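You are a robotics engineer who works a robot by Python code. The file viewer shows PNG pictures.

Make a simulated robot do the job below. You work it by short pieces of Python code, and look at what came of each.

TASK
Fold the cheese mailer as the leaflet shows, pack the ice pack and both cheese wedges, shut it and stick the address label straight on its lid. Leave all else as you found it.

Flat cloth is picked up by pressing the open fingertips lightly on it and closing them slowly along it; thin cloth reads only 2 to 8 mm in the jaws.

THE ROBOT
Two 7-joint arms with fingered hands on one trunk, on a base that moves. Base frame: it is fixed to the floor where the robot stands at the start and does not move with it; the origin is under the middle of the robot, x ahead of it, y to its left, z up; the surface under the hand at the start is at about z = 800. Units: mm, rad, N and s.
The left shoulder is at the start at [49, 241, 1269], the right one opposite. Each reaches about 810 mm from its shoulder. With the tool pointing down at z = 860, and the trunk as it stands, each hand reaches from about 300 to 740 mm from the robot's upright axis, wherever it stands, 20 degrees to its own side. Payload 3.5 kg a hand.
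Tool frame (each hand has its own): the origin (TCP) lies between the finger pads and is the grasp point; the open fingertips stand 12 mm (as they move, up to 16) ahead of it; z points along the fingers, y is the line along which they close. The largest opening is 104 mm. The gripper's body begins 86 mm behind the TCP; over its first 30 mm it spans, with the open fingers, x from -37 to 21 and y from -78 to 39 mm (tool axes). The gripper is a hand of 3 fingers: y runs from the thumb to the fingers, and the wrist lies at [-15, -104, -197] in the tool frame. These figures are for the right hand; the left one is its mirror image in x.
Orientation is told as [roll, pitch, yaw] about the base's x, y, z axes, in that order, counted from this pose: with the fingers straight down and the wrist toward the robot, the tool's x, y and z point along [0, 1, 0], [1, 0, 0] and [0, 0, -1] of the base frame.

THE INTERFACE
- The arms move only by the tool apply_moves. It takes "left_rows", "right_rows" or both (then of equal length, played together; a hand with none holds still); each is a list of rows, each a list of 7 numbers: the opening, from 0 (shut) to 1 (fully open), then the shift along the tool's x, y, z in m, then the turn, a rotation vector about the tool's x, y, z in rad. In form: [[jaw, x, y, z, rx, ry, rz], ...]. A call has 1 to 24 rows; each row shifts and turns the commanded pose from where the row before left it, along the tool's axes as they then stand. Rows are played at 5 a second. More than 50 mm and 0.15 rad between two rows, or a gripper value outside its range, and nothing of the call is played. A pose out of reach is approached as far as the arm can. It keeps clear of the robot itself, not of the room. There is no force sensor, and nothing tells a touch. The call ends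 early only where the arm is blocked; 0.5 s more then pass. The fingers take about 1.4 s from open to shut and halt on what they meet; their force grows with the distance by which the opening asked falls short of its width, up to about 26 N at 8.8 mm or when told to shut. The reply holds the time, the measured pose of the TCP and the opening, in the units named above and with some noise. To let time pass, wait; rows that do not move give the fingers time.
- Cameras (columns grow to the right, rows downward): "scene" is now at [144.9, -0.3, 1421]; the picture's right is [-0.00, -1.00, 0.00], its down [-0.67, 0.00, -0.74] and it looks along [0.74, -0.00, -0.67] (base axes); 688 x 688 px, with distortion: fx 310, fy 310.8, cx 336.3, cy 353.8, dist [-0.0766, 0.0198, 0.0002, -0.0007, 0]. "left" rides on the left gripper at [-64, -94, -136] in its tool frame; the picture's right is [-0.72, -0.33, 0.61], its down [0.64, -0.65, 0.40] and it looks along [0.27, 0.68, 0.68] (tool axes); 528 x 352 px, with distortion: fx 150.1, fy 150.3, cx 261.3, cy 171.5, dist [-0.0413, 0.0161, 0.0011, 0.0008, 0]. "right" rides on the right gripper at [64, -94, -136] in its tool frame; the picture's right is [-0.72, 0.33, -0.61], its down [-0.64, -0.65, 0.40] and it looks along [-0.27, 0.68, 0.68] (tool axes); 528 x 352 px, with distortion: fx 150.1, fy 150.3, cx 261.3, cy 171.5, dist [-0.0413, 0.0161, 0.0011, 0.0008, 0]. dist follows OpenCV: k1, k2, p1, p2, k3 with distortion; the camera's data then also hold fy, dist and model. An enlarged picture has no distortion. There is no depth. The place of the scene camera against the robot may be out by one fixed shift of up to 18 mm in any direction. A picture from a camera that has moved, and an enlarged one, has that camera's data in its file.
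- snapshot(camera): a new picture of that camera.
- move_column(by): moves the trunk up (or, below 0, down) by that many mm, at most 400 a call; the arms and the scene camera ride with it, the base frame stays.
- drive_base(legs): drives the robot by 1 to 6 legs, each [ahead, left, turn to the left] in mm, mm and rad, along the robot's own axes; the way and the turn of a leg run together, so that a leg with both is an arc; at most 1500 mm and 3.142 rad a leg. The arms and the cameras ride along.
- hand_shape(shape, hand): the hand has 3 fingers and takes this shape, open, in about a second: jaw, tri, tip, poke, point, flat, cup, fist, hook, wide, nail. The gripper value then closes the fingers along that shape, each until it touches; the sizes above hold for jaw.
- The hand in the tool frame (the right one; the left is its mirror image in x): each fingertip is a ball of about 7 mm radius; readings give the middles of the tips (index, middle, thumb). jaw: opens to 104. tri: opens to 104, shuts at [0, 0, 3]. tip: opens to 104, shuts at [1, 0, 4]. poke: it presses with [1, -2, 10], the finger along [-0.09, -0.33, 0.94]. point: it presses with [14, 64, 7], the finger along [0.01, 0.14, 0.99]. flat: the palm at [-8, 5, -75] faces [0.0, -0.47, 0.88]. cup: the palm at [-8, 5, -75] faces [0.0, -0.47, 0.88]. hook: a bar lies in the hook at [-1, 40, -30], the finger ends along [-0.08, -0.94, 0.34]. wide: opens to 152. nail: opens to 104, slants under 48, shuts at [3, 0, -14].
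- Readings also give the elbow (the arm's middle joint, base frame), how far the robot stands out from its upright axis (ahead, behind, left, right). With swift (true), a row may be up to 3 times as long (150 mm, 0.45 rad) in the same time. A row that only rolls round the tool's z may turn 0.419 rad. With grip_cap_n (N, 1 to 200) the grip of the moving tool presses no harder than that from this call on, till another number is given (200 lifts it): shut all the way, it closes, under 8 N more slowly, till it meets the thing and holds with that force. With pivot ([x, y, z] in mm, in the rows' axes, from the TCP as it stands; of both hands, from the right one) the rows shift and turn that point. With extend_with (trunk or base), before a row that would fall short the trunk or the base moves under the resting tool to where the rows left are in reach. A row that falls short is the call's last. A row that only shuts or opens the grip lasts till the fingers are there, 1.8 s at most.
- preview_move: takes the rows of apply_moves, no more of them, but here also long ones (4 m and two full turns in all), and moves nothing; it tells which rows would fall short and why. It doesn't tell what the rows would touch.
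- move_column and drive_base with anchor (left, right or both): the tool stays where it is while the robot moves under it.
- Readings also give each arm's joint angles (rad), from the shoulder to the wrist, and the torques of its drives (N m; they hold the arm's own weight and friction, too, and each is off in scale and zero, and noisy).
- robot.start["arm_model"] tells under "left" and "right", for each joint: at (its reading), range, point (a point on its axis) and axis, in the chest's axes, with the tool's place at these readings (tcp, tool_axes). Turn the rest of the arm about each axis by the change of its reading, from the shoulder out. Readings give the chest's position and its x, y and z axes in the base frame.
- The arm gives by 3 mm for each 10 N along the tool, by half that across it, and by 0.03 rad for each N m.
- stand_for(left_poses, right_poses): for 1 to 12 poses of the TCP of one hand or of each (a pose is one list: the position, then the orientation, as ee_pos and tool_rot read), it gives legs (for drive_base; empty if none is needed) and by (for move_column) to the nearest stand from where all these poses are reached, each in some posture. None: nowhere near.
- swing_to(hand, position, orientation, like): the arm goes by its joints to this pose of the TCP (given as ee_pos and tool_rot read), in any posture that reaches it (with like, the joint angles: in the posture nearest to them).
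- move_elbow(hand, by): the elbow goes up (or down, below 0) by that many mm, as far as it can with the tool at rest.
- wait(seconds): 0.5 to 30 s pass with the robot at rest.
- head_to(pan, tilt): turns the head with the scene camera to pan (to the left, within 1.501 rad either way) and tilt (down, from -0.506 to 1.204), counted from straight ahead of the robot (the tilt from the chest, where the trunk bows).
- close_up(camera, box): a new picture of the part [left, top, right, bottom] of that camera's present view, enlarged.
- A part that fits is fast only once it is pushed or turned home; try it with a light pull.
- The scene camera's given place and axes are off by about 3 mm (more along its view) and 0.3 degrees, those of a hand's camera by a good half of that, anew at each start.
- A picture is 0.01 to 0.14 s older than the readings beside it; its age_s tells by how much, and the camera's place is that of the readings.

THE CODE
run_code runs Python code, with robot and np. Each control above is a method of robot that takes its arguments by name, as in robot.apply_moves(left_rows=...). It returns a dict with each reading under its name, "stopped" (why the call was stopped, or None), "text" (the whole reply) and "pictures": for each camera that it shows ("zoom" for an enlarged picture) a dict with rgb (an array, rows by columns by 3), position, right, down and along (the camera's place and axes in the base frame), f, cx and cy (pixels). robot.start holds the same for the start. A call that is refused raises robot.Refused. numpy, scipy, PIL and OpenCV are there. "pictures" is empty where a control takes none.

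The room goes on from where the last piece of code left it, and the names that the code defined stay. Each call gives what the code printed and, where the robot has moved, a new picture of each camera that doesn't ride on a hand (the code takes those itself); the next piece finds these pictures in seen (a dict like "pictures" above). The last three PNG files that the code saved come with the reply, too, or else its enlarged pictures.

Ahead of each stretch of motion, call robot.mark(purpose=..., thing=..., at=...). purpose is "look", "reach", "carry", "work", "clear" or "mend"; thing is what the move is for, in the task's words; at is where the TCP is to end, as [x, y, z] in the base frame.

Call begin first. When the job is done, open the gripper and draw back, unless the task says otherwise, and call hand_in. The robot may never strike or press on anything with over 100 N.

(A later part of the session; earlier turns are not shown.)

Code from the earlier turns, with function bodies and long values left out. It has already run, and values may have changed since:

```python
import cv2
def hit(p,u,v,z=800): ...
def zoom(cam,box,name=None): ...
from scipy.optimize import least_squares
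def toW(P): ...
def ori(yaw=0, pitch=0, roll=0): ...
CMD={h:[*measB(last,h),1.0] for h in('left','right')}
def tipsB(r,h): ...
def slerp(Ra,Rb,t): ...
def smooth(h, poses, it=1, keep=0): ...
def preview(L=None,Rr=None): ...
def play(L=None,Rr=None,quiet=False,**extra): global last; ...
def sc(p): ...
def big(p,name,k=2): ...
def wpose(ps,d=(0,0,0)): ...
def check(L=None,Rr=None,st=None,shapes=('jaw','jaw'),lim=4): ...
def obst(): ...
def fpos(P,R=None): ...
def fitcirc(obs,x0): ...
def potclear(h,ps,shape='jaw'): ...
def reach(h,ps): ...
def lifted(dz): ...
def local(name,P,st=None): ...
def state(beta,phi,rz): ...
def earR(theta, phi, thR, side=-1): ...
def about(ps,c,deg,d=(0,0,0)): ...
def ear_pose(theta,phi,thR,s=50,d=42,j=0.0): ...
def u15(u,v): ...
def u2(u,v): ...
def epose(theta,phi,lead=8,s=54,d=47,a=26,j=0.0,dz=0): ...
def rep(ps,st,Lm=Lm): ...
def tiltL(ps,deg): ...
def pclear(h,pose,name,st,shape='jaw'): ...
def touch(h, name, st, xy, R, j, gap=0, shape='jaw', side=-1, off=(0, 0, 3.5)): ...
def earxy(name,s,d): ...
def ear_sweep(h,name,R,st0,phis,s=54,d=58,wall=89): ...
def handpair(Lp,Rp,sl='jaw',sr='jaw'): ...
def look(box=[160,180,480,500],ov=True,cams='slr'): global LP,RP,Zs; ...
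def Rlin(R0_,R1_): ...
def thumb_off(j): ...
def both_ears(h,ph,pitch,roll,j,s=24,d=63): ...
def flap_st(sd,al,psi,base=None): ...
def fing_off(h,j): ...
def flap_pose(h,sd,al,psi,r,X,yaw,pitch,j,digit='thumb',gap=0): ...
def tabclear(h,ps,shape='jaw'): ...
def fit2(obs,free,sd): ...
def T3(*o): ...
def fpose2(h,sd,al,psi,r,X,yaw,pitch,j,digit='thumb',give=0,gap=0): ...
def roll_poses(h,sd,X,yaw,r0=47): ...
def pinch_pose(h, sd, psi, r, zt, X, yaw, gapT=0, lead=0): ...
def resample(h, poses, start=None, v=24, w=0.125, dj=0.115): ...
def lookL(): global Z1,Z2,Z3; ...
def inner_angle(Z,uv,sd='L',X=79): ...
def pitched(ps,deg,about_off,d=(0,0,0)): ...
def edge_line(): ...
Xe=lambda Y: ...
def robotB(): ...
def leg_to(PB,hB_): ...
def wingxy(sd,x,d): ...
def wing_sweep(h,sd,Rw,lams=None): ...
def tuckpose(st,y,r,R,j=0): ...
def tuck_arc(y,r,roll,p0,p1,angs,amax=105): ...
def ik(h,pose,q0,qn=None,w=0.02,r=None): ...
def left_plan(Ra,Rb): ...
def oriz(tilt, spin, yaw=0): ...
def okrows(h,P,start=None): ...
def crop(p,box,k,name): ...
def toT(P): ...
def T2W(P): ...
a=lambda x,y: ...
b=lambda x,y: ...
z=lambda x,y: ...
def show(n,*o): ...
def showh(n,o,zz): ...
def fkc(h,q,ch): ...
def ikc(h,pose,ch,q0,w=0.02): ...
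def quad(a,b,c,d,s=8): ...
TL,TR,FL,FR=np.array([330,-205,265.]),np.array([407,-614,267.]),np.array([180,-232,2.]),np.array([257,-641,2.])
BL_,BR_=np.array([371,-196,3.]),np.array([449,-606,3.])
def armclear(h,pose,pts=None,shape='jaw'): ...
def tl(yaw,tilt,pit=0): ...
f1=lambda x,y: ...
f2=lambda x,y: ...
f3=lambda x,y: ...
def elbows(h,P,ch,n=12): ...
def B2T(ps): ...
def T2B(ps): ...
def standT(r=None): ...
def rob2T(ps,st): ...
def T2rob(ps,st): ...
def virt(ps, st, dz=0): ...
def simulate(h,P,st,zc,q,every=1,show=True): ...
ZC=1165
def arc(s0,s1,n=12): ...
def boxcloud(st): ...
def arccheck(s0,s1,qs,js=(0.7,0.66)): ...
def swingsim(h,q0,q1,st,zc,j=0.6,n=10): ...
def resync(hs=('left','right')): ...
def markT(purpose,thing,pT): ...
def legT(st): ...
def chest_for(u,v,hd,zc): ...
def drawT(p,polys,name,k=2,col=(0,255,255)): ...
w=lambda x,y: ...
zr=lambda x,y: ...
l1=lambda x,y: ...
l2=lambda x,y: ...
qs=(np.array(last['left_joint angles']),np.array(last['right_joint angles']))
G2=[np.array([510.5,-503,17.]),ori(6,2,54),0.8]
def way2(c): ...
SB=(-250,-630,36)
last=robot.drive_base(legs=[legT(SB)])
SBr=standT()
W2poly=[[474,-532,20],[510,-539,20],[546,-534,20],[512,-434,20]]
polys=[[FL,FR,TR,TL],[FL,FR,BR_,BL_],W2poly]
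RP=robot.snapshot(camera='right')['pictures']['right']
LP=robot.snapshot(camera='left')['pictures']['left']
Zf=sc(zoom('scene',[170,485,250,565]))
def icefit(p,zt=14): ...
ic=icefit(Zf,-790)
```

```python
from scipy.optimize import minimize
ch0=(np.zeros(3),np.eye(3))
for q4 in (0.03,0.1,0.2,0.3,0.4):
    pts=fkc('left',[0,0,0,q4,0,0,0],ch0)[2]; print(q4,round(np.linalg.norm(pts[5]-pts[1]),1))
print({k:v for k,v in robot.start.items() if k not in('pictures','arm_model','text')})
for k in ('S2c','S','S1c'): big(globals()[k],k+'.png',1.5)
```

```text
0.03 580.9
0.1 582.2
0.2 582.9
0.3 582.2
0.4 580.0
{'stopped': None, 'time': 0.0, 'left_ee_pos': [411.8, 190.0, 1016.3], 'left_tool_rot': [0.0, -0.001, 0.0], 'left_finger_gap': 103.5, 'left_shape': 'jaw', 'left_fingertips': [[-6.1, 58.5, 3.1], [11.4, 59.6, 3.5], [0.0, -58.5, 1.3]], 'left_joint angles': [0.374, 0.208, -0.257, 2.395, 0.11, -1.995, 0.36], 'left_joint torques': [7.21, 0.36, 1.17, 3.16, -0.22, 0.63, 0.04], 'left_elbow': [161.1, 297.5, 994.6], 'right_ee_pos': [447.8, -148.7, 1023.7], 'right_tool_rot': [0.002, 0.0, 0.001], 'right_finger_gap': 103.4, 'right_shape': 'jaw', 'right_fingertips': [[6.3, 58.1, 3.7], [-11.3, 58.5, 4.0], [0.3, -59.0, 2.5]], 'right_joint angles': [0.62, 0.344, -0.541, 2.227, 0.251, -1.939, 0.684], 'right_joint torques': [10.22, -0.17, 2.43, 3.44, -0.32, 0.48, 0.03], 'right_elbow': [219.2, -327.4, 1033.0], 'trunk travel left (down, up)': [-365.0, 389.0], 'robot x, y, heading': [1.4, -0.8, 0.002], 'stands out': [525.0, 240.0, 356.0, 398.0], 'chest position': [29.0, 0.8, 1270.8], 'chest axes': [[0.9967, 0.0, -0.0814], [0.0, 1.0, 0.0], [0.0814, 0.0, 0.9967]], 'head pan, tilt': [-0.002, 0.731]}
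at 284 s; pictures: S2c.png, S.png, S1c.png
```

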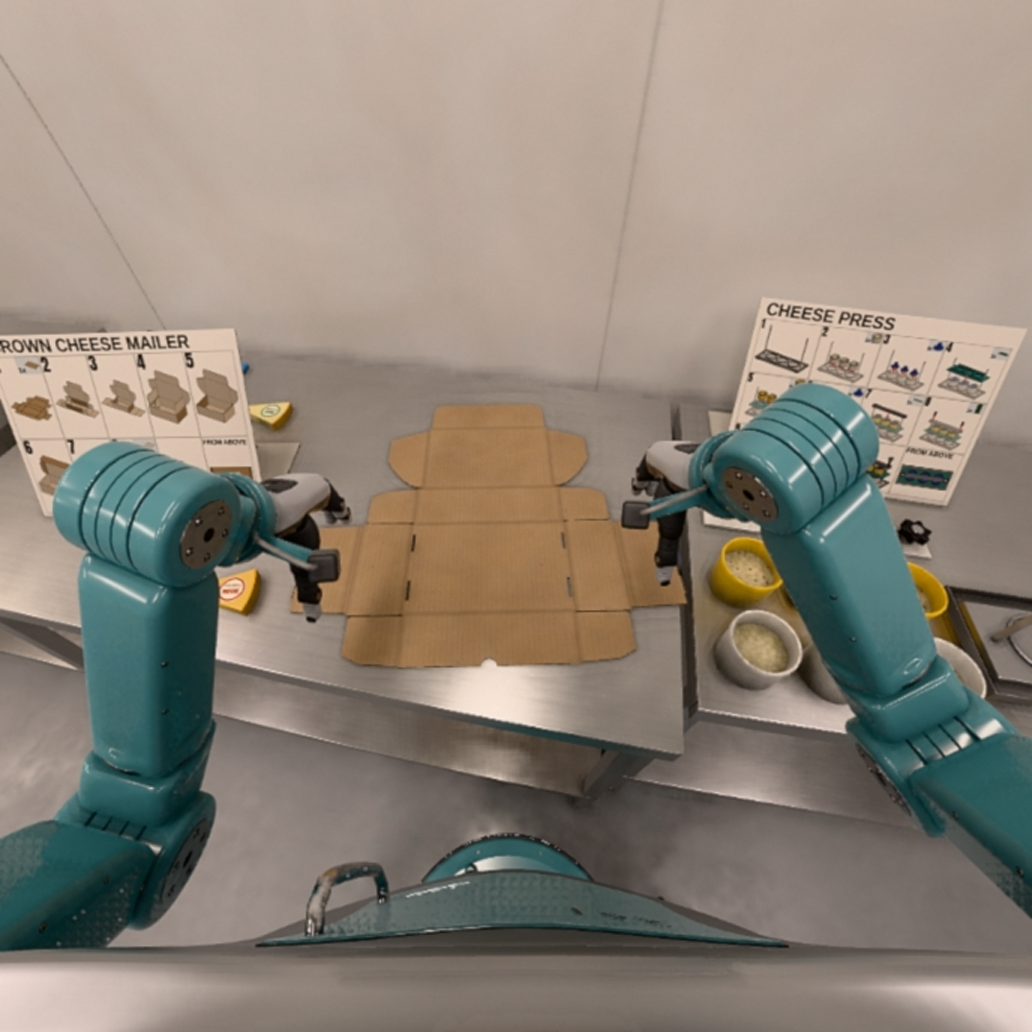

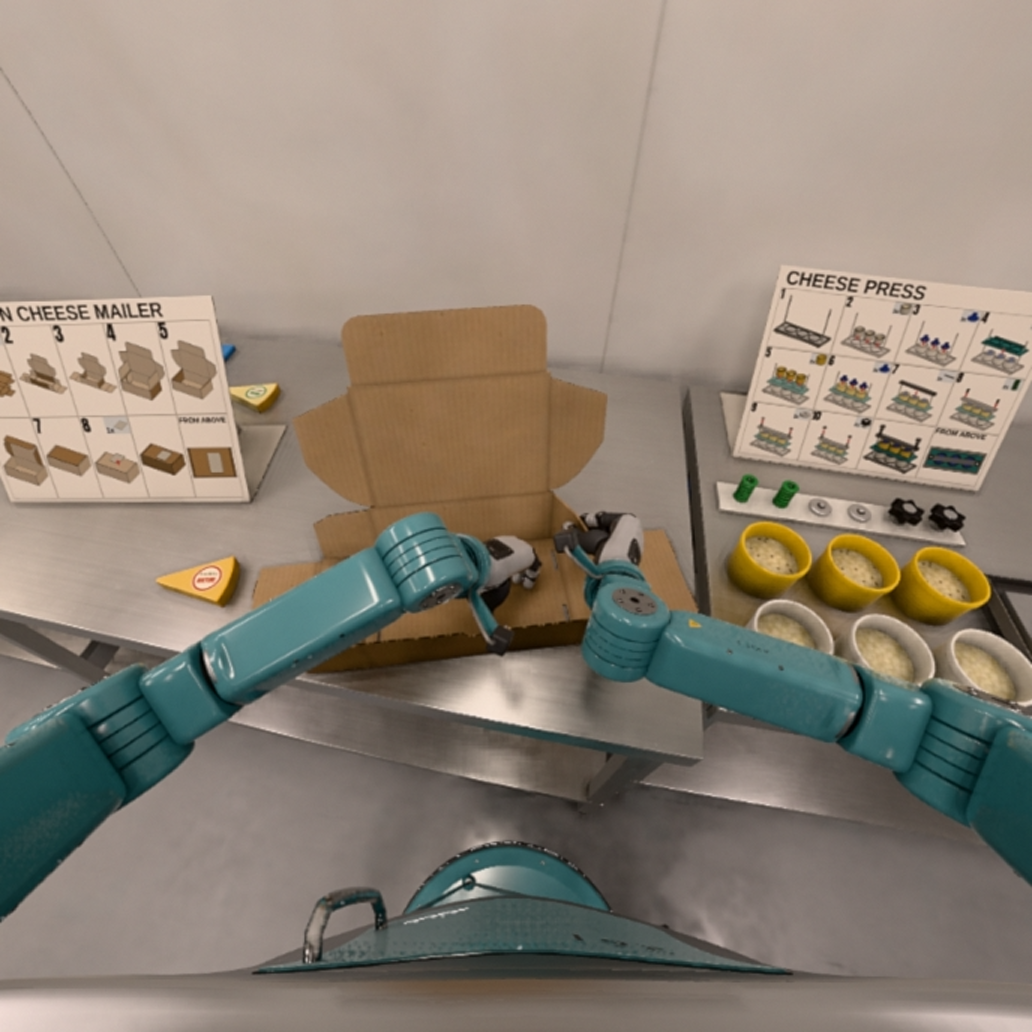

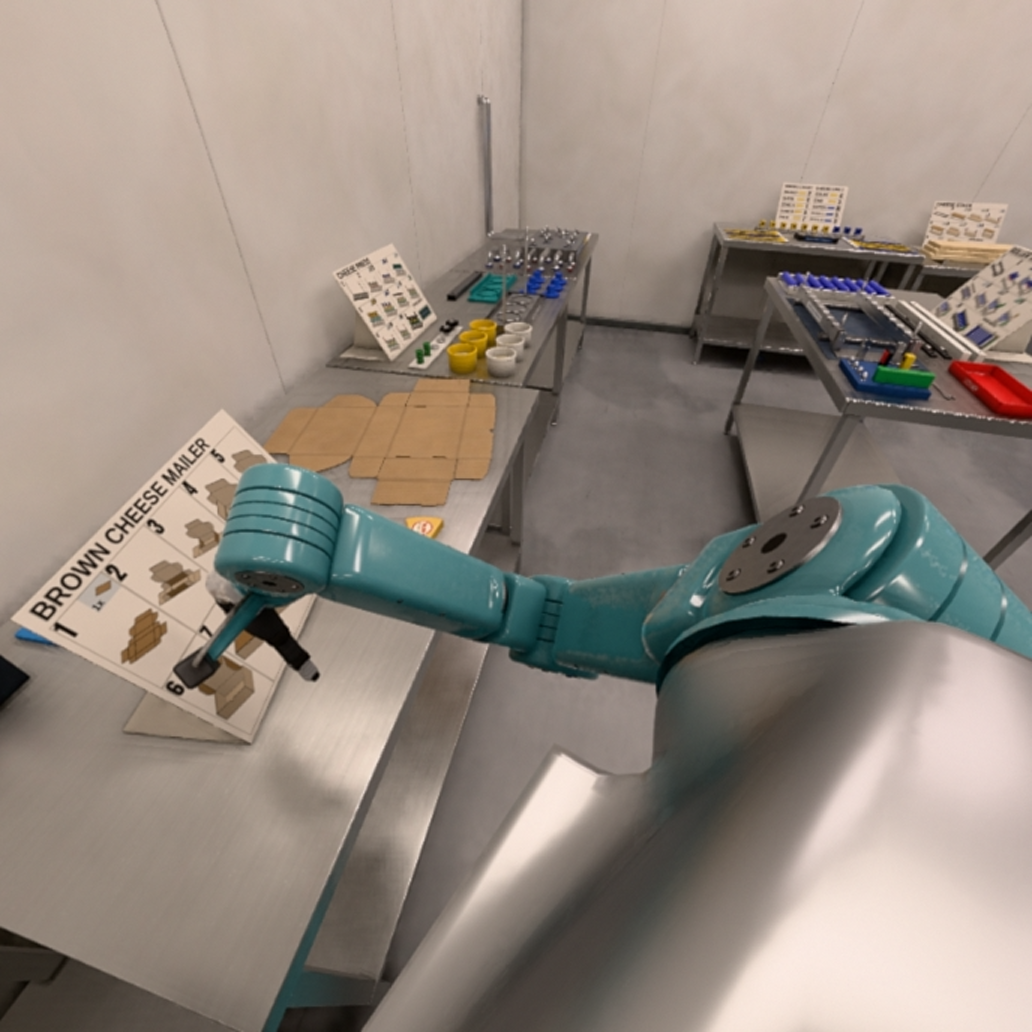

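```python
Zb=zoom('left',[438,70,528,190]); big(Zb,'b.png',2)
Zleg=sc(zoom('scene',[225,425,295,495])); big(Zleg,'leg.png',1.2)
Zleg2=zoom('left',[310,110,400,170]); big(Zleg2,'leg2.png',2)
print(np.round(toT(Zb['position'])))
```

```text
[-457. -184.  243.]
at 284 s; pictures: b.png, leg.png, leg2.png
```

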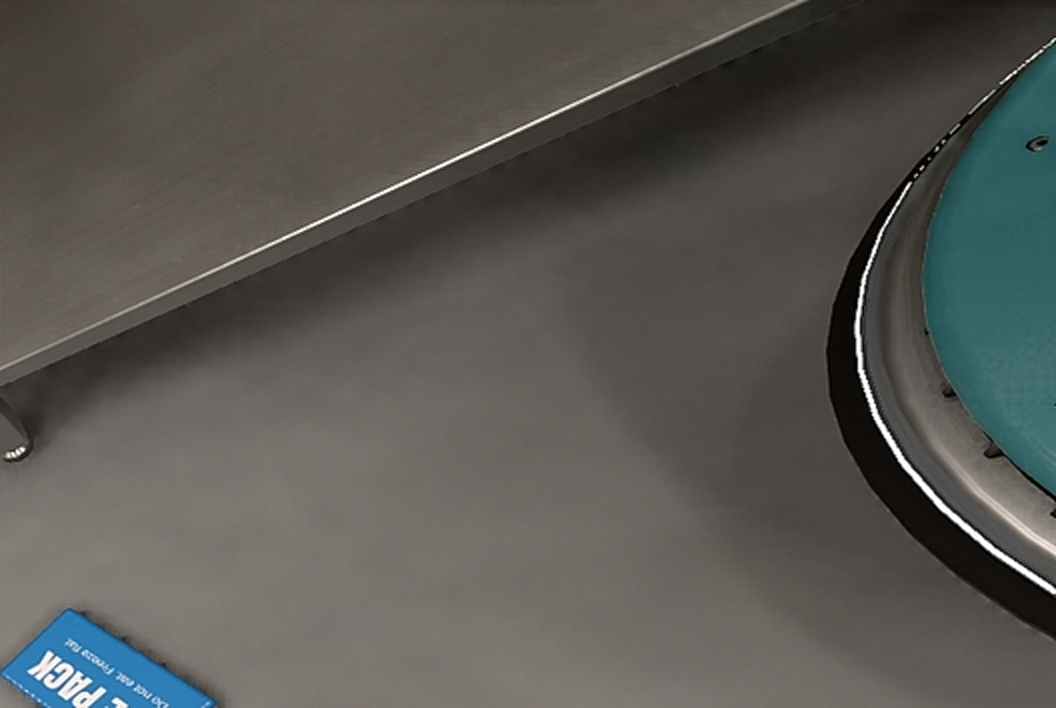

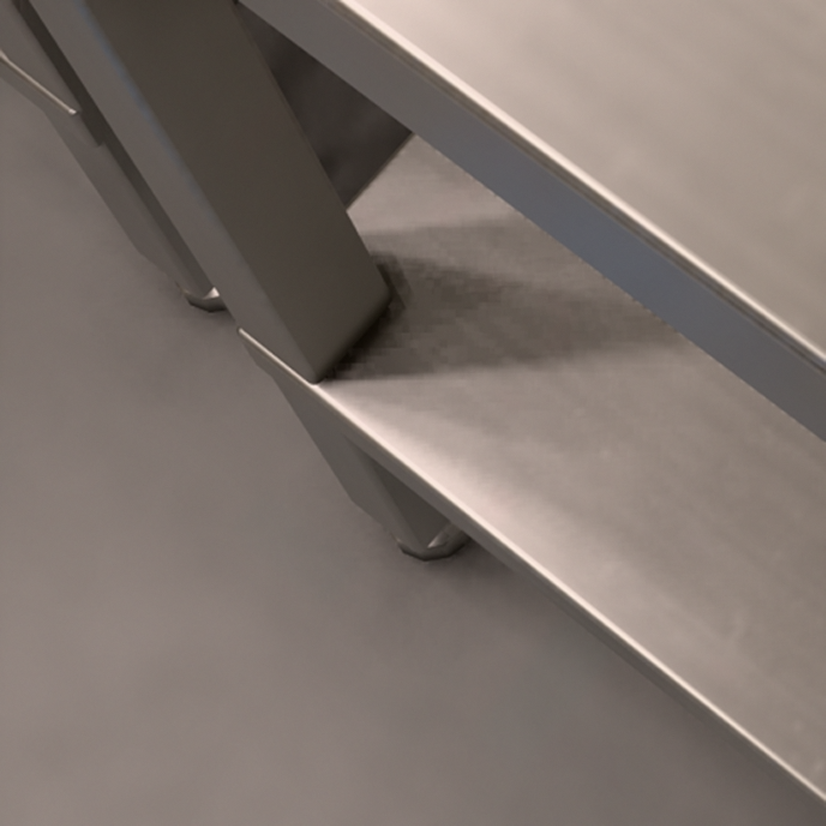

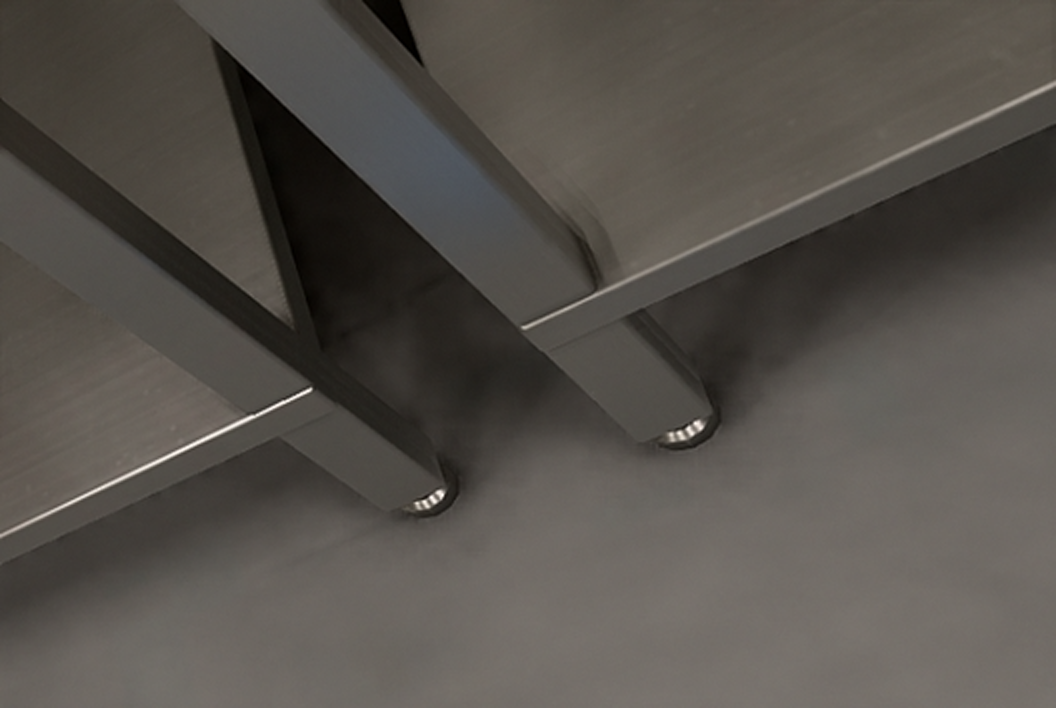

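```python
st=standT(); cx=np.array(st[:2])
def ringfit(obs,name):
    def res(x): return [np.linalg.norm(toT(hit(p,u,v,x[1]))[:2]-c_)-x[0] for (p,u,v),c_ in obs]
    f=least_squares(res,[235,60]); print(name,np.round(f.x,1),np.round(f.fun,1))
zb=lambda x,y:((Zb,x/2-0.25,y/2-0.25),cx)
c00=toT([1.4,-0.8,800])[:2]
g3=lambda x,y:(f3(x,y),c00); g2=lambda x,y:(f2(x,y),c00)
blk=[zb(1056,640),zb(950,570),zb(878,492),zb(838,410),zb(826,350),zb(840,270)]
for z_ in (0,10,20,30,50,70): print(z_,[round(float(np.linalg.norm(toT(hit(*o,z_))[:2]-c_))) for o,c_ in blk])
ringfit([zb(1056,594),zb(960,527),zb(905,468),zb(866,390),zb(858,330),zb(875,250),zb(910,183),g3(462,600),g3(490,495),g3(760,407),g3(510,770),g2(660,480),g2(520,520),g2(800,520)],'chrome')
ringfit([zb(1056,500),zb(985,440),zb(940,370),zb(922,280),zb(935,210),zb(975,130),g3(500,610),g3(530,520),g3(760,433),g3(555,800),g2(660,492),g2(520,533),g2(800,535)],'teal')
lg=lambda x,y:(Zleg,x/1.2-0.4,y/1.2-0.4); lh=lambda x,y:(Zleg2,x/2-0.25,y/2-0.25)
show('shelf corner',lg(240,330),lh(522,328)); show('leg/shelf right',lg(316,381),lh(597,292)); show('tube bottom right',lg(427,547),lh(712,415)); 
print('foot',np.round(toT(hit(*lh(686,450),0))),np.round(toT(hit(*lg(425,560),0))))
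```

```text
0 [189, 195, 204, 219, 234, 255]
10 [192, 197, 206, 220, 234, 254]
20 [195, 200, 207, 221, 234, 252]
30 [198, 202, 209, 221, 234, 251]
50 [203, 207, 213, 223, 234, 249]
70 [209, 212, 217, 225, 234, 247]
chrome [239.9 227.5] [ 0.9  1.3  0.8 -0.4 -1.4 -2.9 -3.8  1.2  4.4 -2.3 -6.5  0.9  5.9  1.8]
teal [228.7 271.1] [ 1.3  1.8  0.9 -0.3 -1.1 -1.7  0.4  1.8 -2.6 -8.4  1.4  6.1  0.6]
shelf corner [  30.  -10. -592.] [0.7, 0.7]
leg/shelf right [  32.  -42. -593.] [1.6, 1.6]
tube bottom right [  35.  -41. -765.] [1.6, 1.6]
foot [  37.  -21. -800.] [  36.  -29. -800.]
at 284 s; pictures: none, as the robot has not moved
```

```python
c=B2T(CMD['right'])
G2=[np.array([510.5,-505,17.]),ori(5,2,54),0.8]
P4=resample('right',[[np.array([430,-690,102.]),ori(2,0,27),0.8],[np.array([492,-634,76.]),ori(4,1,48),0.8],[np.array([511,-556,52.]),G2[1],0.8]],start=c,v=32)
P4b=smooth('right',[T2B(p) for p in P4],1,0)
simulate('right',[B2T(p) for p in P4b]+[G2],SBr,ZC,last['right_joint angles'],2)
t=preview(None,P4b+[T2B(G2)])
if t.startswith('every'):
    markT('reach','cheese wedge behind the leaflet',G2[0]); play(None,P4b)
    print(toT(last['right_elbow']))
    RP=robot.snapshot(camera='right')['pictures']['right']; drawT(RP,polys,'r.png')
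    Zi=zoom('right',[150,130,330,250]); drawT(Zi,polys,'z.png',2)
```

```text
0 [ 370 -699  109] [ 0.24  0.53  0.42  2.17  0.52 -1.66  0.65] 0.0 el [  84 -887  110] {'leaf': ('ttip', 61), 'disp': ('itip', 491), 'box': ('fore', 29), 'tab': ('fore', 52)}
2 [ 427 -687  101] [ 0.35  0.52  0.44  1.9   0.63 -1.48  0.55] 0.0 el [ 104 -868  114] {'leaf': ('ttip', 75), 'disp': ('itip', 463), 'box': ('fore', 47), 'tab': ('fore', 56)}
4 [ 469 -655   86] [ 0.45  0.45  0.46  1.63  0.75 -1.28  0.43] 0.0 el [ 117 -838  114] {'leaf': ('cam', 64), 'disp': ('itip', 422), 'box': ('fore', 76), 'tab': ('fore', 56)}
6 [ 497 -611   69] [ 0.56  0.38  0.45  1.39  0.84 -1.12  0.32] 0.0 el [ 130 -804  117] {'leaf': ('cam', 47), 'disp': ('itip', 375), 'box': ('fore', 108), 'tab': ('mtip', 52)}
8 [ 511 -556   52] [ 0.66  0.3   0.4   1.21  0.84 -0.98  0.24] 0.0 el [ 139 -768  123] {'leaf': ('cam', 31), 'disp': ('itip', 319), 'box': ('fore', 144), 'tab': ('mtip', 35)}
9 [ 510 -505   17] [ 0.72  0.22  0.35  1.04  0.82 -0.84  0.17] 0.0 el [ 141 -738  128] {'leaf': ('fore', 21), 'disp': ('itip', 268), 'box': ('fore', 174), 'tab': ('mtip', 0)}
10 rows: every row is in reach
right fingertips at the last pose, as now bent (base frame): [[973.0, -185.0, 819.0], [978.0, -193.0, 805.0], [886.0, -228.0, 813.0]]
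left tcp [-499.93 1070.77  126.2 ] err [ 0.21 -0.75 -0.3 ] rot err deg [0. 0. 0.] gap 72.9 q [-0.71  0.47  1.42  2.23  1.37 -1.43 -0.67]
right tcp [395.16 516.44  49.2 ] err [-1.19  0.92 -2.8 ] rot err deg [-0.1   0.09  0.34] gap 83.5 q [ 0.64  0.31  0.38  1.22  0.86 -0.97  0.26]
[ 140.76 -769.53  124.1 ]
at 286 s; pictures: scene, r.png, z.png
```

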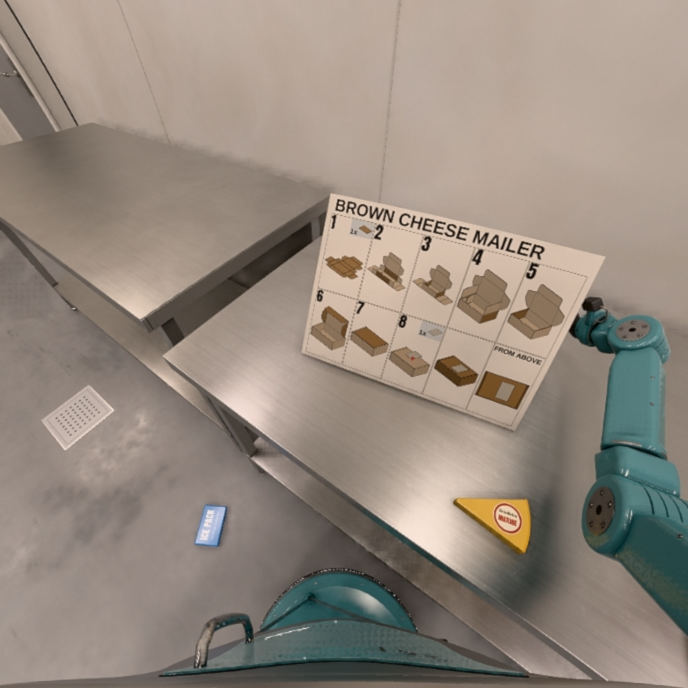

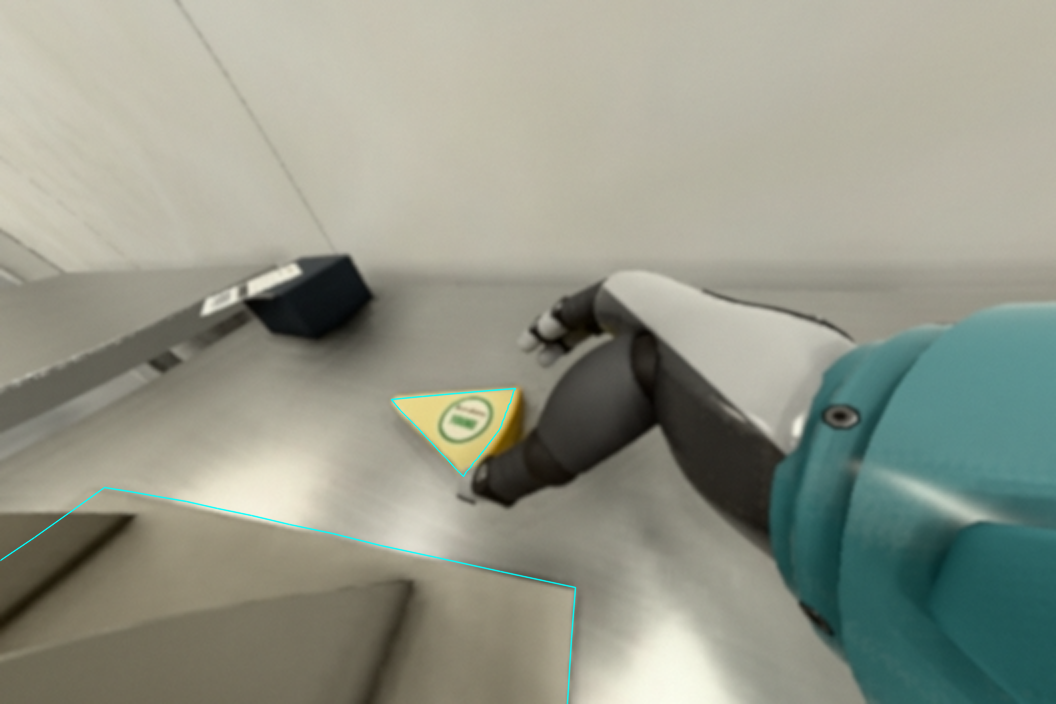

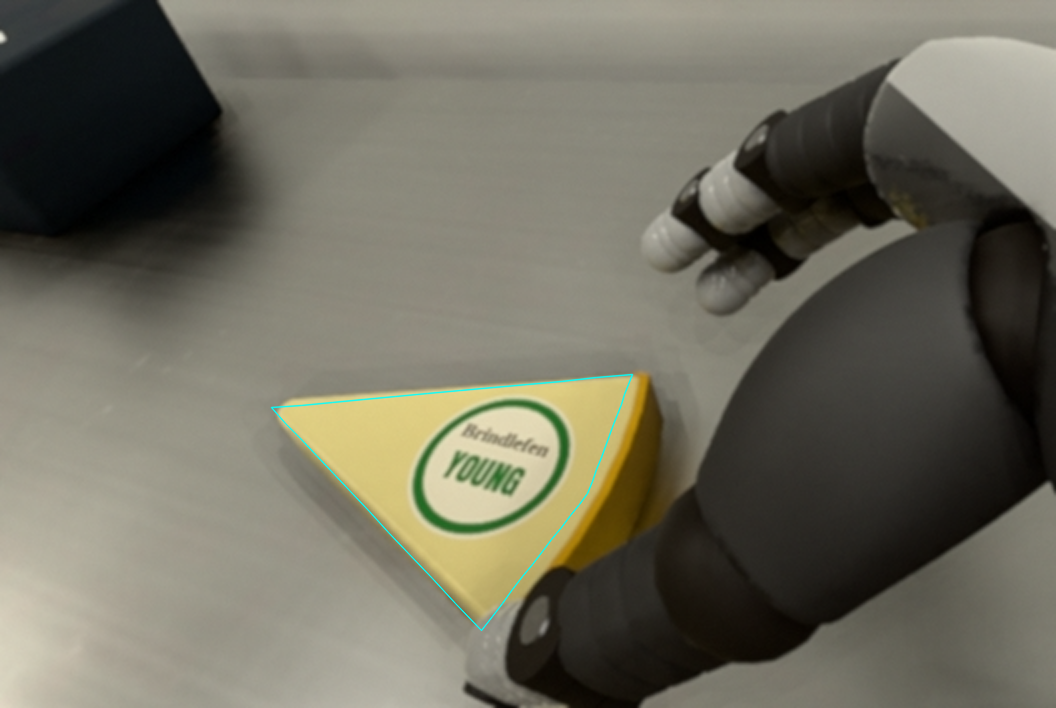

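```python
G2=[np.array([512.3,-507,17.5]),ori(3,2,54),0.74]
c=B2T(CMD['right'])
A=[T2B([np.array([512,-534,44.]),slerp(c[1],G2[1],0.5),0.8]),T2B([np.array([512.3,-514,30.]),G2[1],0.78]),T2B([G2[0]+np.array([0,0,4]),G2[1],0.75]),T2B(G2)]
markT('reach','cheese wedge behind the leaflet',G2[0]); play(None,A)
print(toT(toW(tipsB(last,'right'))),toT(last['right_elbow']))
g=CMD['right']; markT('work','cheese wedge, gripping',G2[0])
play(None,[[g[0],g[1],0.25]],grip_cap_n=12); print(last['right_fingertips'],toT(toW(tipsB(last,'right'))))
markT('carry','cheese wedge',G2[0]+np.array([0,-15,25]))
play(None,[T2B([G2[0]+np.array([0,-2,6]),G2[1],0.25]),T2B([G2[0]+np.array([0,-8,15]),G2[1],0.25]),T2B([G2[0]+np.array([0,-22,26]),G2[1],0.25])]); print(last['right_fingertips'])
RP=robot.snapshot(camera='right')['pictures']['right']; Zi=zoom('right',[170,130,350,250]); big(Zi,'z.png',2); big(RP,'r.png',2)
```

```text
left tcp [-500.25 1070.8   126.1 ] err [-0.11 -0.72 -0.4 ] rot err deg [0. 0. 0.] gap 72.9 q [-0.71  0.47  1.42  2.23  1.37 -1.43 -0.67]
right tcp [400.96 563.88  17.8 ] err [ 0.3  -0.47  0.3 ] rot err deg [-0.05 -0.2  -0.18] gap 76.7 q [ 0.69  0.22  0.33  1.09  0.79 -0.81  0.24]
[[ 557.81 -499.61   21.05]
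 [ 558.06 -510.43    7.53]
 [ 467.02 -505.71   15.49]] [ 136.53 -739.35  125.8 ]
left tcp [-500.25 1070.8   126.  ] err [-0.11 -0.72 -0.5 ] rot err deg [0. 0. 0.] gap 72.9 q [-0.71  0.47  1.42  2.23  1.37 -1.43 -0.67]
right tcp [400.99 564.41  17.  ] err [ 0.32  0.07 -0.5 ] rot err deg [ 0.   -0.26 -0.12] gap 46.7 q [ 0.69  0.22  0.33  1.09  0.79 -0.81  0.24]
[[6.0, 26.5, 4.0], [-11.0, 30.9, 4.0], [-0.3, -33.0, 3.2]] [[ 538.89 -499.57   20.17]
 [ 543.85 -509.45    6.52]
 [ 479.64 -505.22   14.05]]
left tcp [-499.97 1070.68  126.3 ] err [ 0.17 -0.84 -0.2 ] rot err deg [0. 0. 0.] gap 72.9 q [-0.71  0.47  1.42  2.23  1.37 -1.43 -0.67]
right tcp [399.07 543.22  42.9 ] err [-0.25  0.83 -0.6 ] rot err deg [-0.15  0.32 -0.18] gap 42.3 q [ 0.66  0.26  0.35  1.21  0.78 -0.9   0.32]
[[6.0, 22.3, 3.1], [-11.1, 32.3, 3.9], [0.7, -29.1, 3.6]]
at 290 s; pictures: scene, z.png, r.png
```

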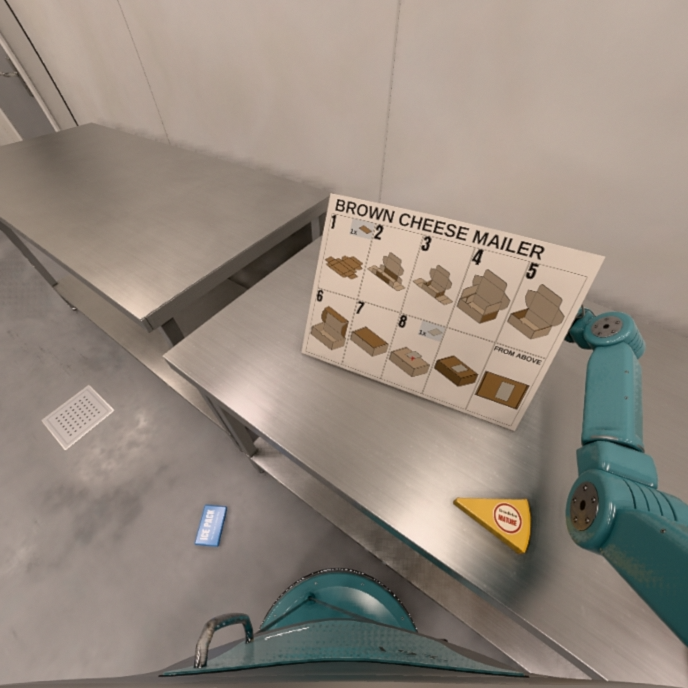

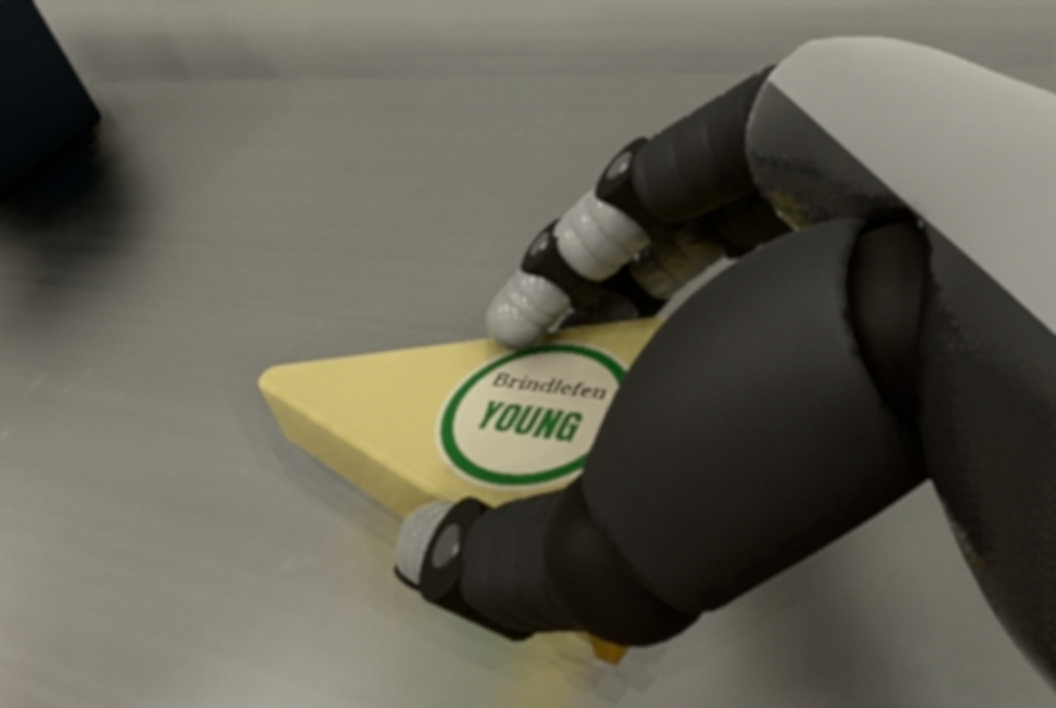

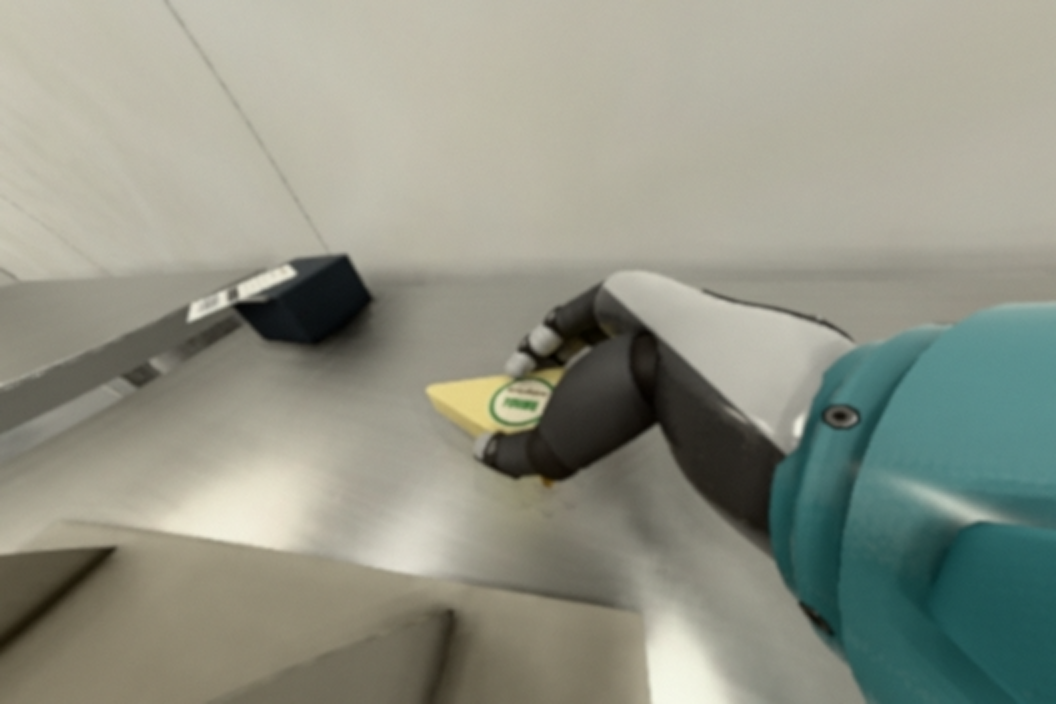

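```python
c=B2T(CMD['right']); Rd=ori(-8,2,54)
D2=[np.array([345,-742,19.]),Rd,0.25]
P6=resample('right',[[np.array([505,-580,46.]),c[1],0.25],[np.array([482,-648,46.]),c[1],0.25],[np.array([425,-708,45.]),slerp(c[1],Rd,0.4),0.25],[np.array([360,-738,40.]),Rd,0.25]],start=c,v=26)
P6b=smooth('right',[T2B(p) for p in P6],1,0)+[T2B([D2[0]+np.array([3,1,9]),Rd,0.25]),T2B(D2)]
simulate('right',[B2T(p) for p in P6b],SBr,ZC,last['right_joint angles'],2)
t=preview(None,P6b)
```

```text
0 [ 509 -554   45] [ 0.63  0.29  0.38  1.24  0.83 -0.94  0.29] 0.0 el [ 132 -771  118] {'leaf': ('cam', 28), 'disp': ('itip', 322), 'box': ('fore', 141), 'tab': ('mtip', 27)}
2 [ 497 -603   46] [ 0.53  0.34  0.45  1.33  0.91 -1.    0.27] 0.0 el [ 119 -801  109] {'leaf': ('ttip', 43), 'disp': ('itip', 373), 'box': ('fore', 111), 'tab': ('mtip', 28)}
4 [ 478 -649   46] [ 0.41  0.37  0.54  1.44  0.99 -1.06  0.25] 0.0 el [  98 -828  101] {'leaf': ('ttip', 51), 'disp': ('itip', 422), 'box': ('fore', 83), 'tab': ('mtip', 28)}
6 [ 445 -687   45] [ 0.25  0.35  0.64  1.61  1.01 -1.09  0.29] 0.0 el [  61 -849   87] {'leaf': ('ttip', 76), 'disp': ('itip', 466), 'box': ('fore', 64), 'tab': ('mtip', 28)}
8 [ 406 -717   43] [ 0.1   0.27  0.74  1.79  1.01 -1.1   0.34] 0.0 el [  14 -860   76] {'leaf': ('ttip', 94), 'disp': ('itip', 507), 'box': ('fore', 52), 'tab': ('fore', 18)}
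10 [ 360 -738   40] [-0.04  0.15  0.82  1.98  1.   -1.09  0.37] 0.0 el [ -42 -859   69] {'leaf': ('ttip', 104), 'disp': ('itip', 544), 'box': ('fore', 38), 'tab': ('fore', 11)}
12 [ 345 -742   19] [-0.09  0.11  0.82  1.96  1.03 -1.05  0.3 ] 0.0 el [ -61 -857   69] {'leaf': ('ttip', 100), 'disp': ('itip', 553), 'box': ('fore', 33), 'tab': ('mtip', 1)}
13 rows: every row is in reach
right fingertips at the last pose, as now bent (base frame): [[883.0, -480.0, 822.0], [894.0, -488.0, 807.0], [832.0, -494.0, 816.0]]
at 290 s; pictures: scene
```

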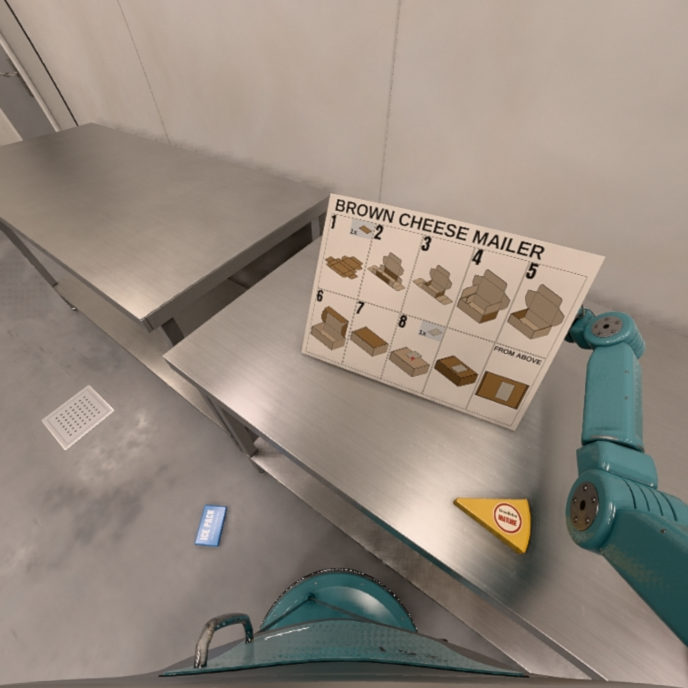

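```python
Rd=ori(-3,2,54); D2=[np.array([382,-738,19.5]),Rd,0.25]
P6=resample('right',[[np.array([505,-580,46.]),c[1],0.25],[np.array([482,-648,46.]),c[1],0.25],[np.array([435,-706,45.]),slerp(c[1],Rd,0.5),0.25],[np.array([392,-734,39.]),Rd,0.25]],start=c,v=26)
P6b=smooth('right',[T2B(p) for p in P6],1,0)+[T2B([D2[0]+np.array([2,1,8]),Rd,0.25]),T2B(D2)]
simulate('right',[B2T(p) for p in P6b],SBr,ZC,last['right_joint angles'],20)
markT('carry','cheese wedge',D2[0]); play(None,P6b); print(last['right_fingertips'],toT(last['right_elbow']))
RP=robot.snapshot(camera='right')['pictures']['right']; big(RP,'r.png',2)
```

```text
0 [ 509 -554   45] [ 0.63  0.29  0.38  1.24  0.82 -0.94  0.29] 0.0 el [ 132 -770  118] {'leaf': ('cam', 28), 'disp': ('itip', 322), 'box': ('fore', 141), 'tab': ('mtip', 27)}
11 [ 382 -738   20] [ 0.02  0.24  0.79  1.78  1.1  -1.09  0.23] 0.0 el [ -12 -867   73] {'leaf': ('ttip', 104), 'disp': ('itip', 535), 'box': ('fore', 27), 'tab': ('mtip', 2)}
left tcp [-500.21 1070.89  126.1 ] err [-0.07 -0.63 -0.4 ] rot err deg [0. 0. 0.] gap 72.9 q [-0.71  0.47  1.42  2.23  1.37 -1.43 -0.67]
right tcp [257.31 343.09  22.8 ] err [0.9  1.29 3.3 ] rot err deg [ 0.1  -0.22 -0.02] gap 41.6 q [ 0.    0.24  0.79  1.8   1.11 -1.07  0.23]
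[[6.0, 22.3, 3.1], [-11.1, 32.3, 3.9], [0.7, -29.1, 3.6]] [ -11.94 -868.66   71.4 ]
at 292 s; pictures: scene, r.png
```

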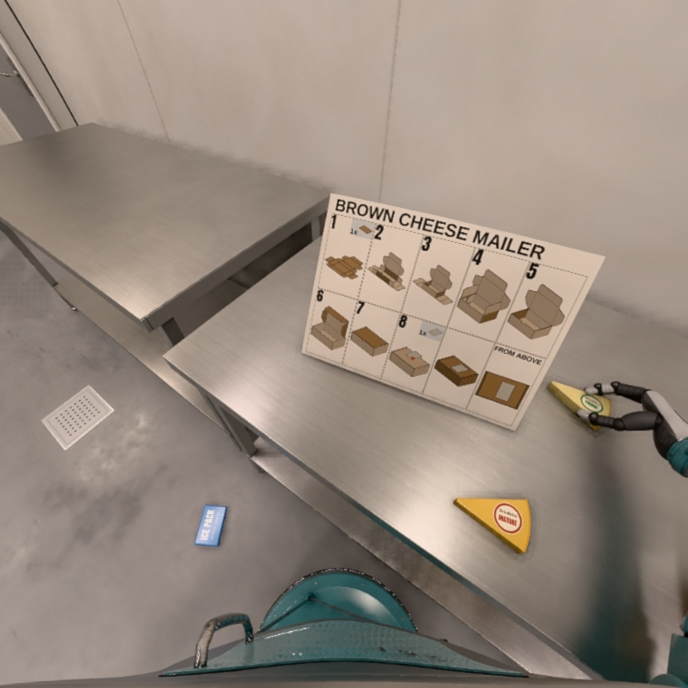

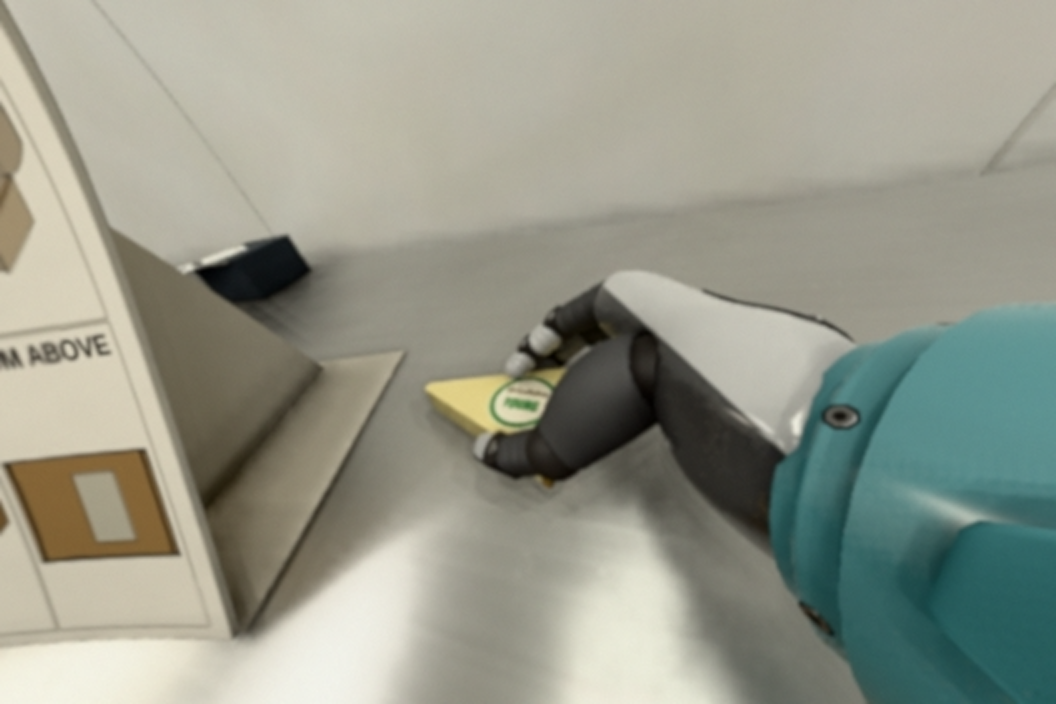

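```python
c=B2T(CMD['right'])
cRB=[np.array([345,-712,118.]),ori(0,0,16),0.85]
RRel=[T2B([c[0]+np.array([0,0,-1]),c[1],0.5]),T2B([c[0]+np.array([0,0,-1]),c[1],0.62]),T2B([c[0]+np.array([0,-1,6]),c[1],0.74]),T2B([c[0]+np.array([0,-2,22]),c[1],0.8])]
PRr=[T2B(p) for p in resample('right',[[np.array([378,-730,75.]),ori(-2,1,40),0.85],cRB],start=B2T(RRel[-1]),v=24)]
SH_=(-388,-475,0)
l0=T2rob(B2T(CMD['left']),SBr); print(np.round(l0[0]),np.round(l0[1],2))
cL2=[np.array([450,120,115.]),ori(0,0,0),0.7]
PL=[T2B(rob2T(p,SBr)) for p in resample('left',[[np.array([360,420,118.]),slerp(l0[1],cL2[1],0.4),0.7],cL2],start=l0,v=40)]
PL=smooth('left',PL,1,0)
q1=simulate('left',[B2T(p) for p in PL],SBr,ZC,last['left_joint angles'],3)
q2=simulate('right',[B2T(p) for p in RRel+PRr],SBr,ZC,last['right_joint angles'],3)
t=preview(PL,RRel+PRr)
arccheck(SBr,SH_,(q1,q2),(0.7,0.85))
```

```text
[199. 564. 126.] [[ 0.13  0.99  0.03]
 [ 0.96 -0.13  0.24]
 [ 0.24 -0.   -0.97]]
0 [-380  -60  125] [-0.67  0.52  1.33  2.31  1.29 -1.43 -0.52] 0.0 el [-577 -354  191] {'leaf': ('index', 558), 'disp': ('index', 866), 'box': ('upper', 694), 'tab': ('itip', 999)}
3 [-268  -73  121] [-0.52  0.73  0.98  2.44  1.04 -1.43 -0.05] 0.0 el [-554 -283  190] {'leaf': ('itip', 452), 'disp': ('index', 754), 'box': ('upper', 694), 'tab': ('itip', 999)}
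6 [-165 -109  118] [-0.19  0.99  0.44  2.49  0.83 -1.49  0.43] 2.4 el [-505 -199  206] {'leaf': ('itip', 347), 'disp': ('index', 649), 'box': ('upper', 694), 'tab': ('itip', 999)}
9 [ -75 -179  116] [ 0.43  0.78 -0.25  2.49  0.58 -1.81  0.68] 6.2 el [-382 -172  158] {'leaf': ('itip', 246), 'disp': ('index', 558), 'box': ('upper', 694), 'tab': ('itip', 999)}
12 [  15 -248  115] [ 0.68  0.45 -0.61  2.37  0.31 -1.98  0.8 ] 0.0 el [-269 -203  131] {'leaf': ('itip', 157), 'disp': ('itip', 476), 'box': ('cam', 621), 'tab': ('mtip', 105)}
13 [  44 -271  115] [ 0.76  0.37 -0.71  2.29  0.27 -1.99  0.86] 0.0 el [-237 -212  135] {'leaf': ('itip', 133), 'disp': ('itip', 452), 'box': ('cam', 592), 'tab': ('mtip', 104)}
0 [ 382 -738   18] [ 0.01  0.24  0.78  1.78  1.11 -1.07  0.23] 0.0 el [ -12 -870   74] {'leaf': ('ttip', 101), 'disp': ('itip', 532), 'box': ('fore', 26), 'tab': ('mtip', 1)}
3 [ 382 -740   42] [ 0.01  0.27  0.8   1.84  1.09 -1.11  0.3 ] 0.0 el [  -9 -875   77] {'leaf': ('ttip', 103), 'disp': ('itip', 530), 'box': ('fore', 28), 'tab': ('fore', 19)}
6 [ 371 -726   84] [ 0.05  0.41  0.66  2.1   0.76 -1.37  0.57] 0.0 el [  25 -897   92] {'leaf': ('ttip', 85), 'disp': ('itip', 517), 'box': ('fore', 22), 'tab': ('fore', 34)}
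9 [ 345 -712  118] [ 0.16  0.59  0.43  2.28  0.55 -1.71  0.74] 0.0 el [  76 -911  118] {'leaf': ('ttip', 77), 'disp': ('itip', 513), 'box': ('fore', 11), 'tab': ('fore', 60)}
14 rows: left hand would fall short: row 8, 9, 10, 11, 12 (row 8: joint 4 at its end (1 is at the shoulder); short by 36.0 mm and 0.017 rad; another posture of the arm reaches the last pose; with extend_with the robot looks for a place from which the rows are in reach)
left fingertips at the last pose, as now bent (base frame): [[443.0, -126.0, 911.0], [429.0, -116.0, 911.0], [390.0, -196.0, 912.0]]
right fingertips at the last pose, as now bent (base frame): [[870.0, -448.0, 916.0], [884.0, -460.0, 910.0], [823.0, -473.0, 914.0]]
[-251 -631   36] [{'tab': ('mtip', 104)}, {'leaf': ('ttip', 77), 'box': ('fore', 11), 'tab': ('fore', 60)}]
[-266 -621   33] [{'tab': ('mtip', 104)}, {'leaf': ('ttip', 99), 'box': ('fore', 6), 'tab': ('fore', 60)}]
[-280 -611   30] [{'tab': ('mtip', 104)}, {'box': ('fore', 12), 'tab': ('fore', 60)}]
[-294 -600   27] [{'tab': ('mtip', 104)}, {'box': ('fore', 27), 'tab': ('fore', 60)}]
[-307 -589   24] [{'tab': ('mtip', 104)}, {'box': ('fore', 50), 'tab': ('fore', 60)}]
[-320 -577   21] [{'tab': ('mtip', 104)}, {'box': ('fore', 77), 'tab': ('mtip', 104)}]
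[-332 -564   18] [{'tab': ('mtip', 104)}, {'box': ('palm', 85), 'tab': ('mtip', 104)}]
[-343 -550   15] [{'tab': ('mtip', 104)}, {'box': ('palm', 69), 'tab': ('mtip', 104)}]
[-354 -536   12] [{'tab': ('mtip', 104)}, {'box': ('palm', 55), 'tab': ('mtip', 104)}]
[-363 -522    9] [{'tab': ('mtip', 104)}, {'box': ('palm', 50), 'tab': ('mtip', 104)}]
[-372 -506    6] [{'tab': ('mtip', 104)}, {'box': ('middle', 43), 'tab': ('mtip', 104)}]
[-381 -491    3] [{'tab': ('mtip', 104)}, {'box': ('mtip', 51), 'tab': ('mtip', 104)}]
[-388 -475    0] [{'tab': ('mtip', 104)}, {'box': ('mtip', 45), 'tab': ('mtip', 104)}]
at 292 s; pictures: scene
```

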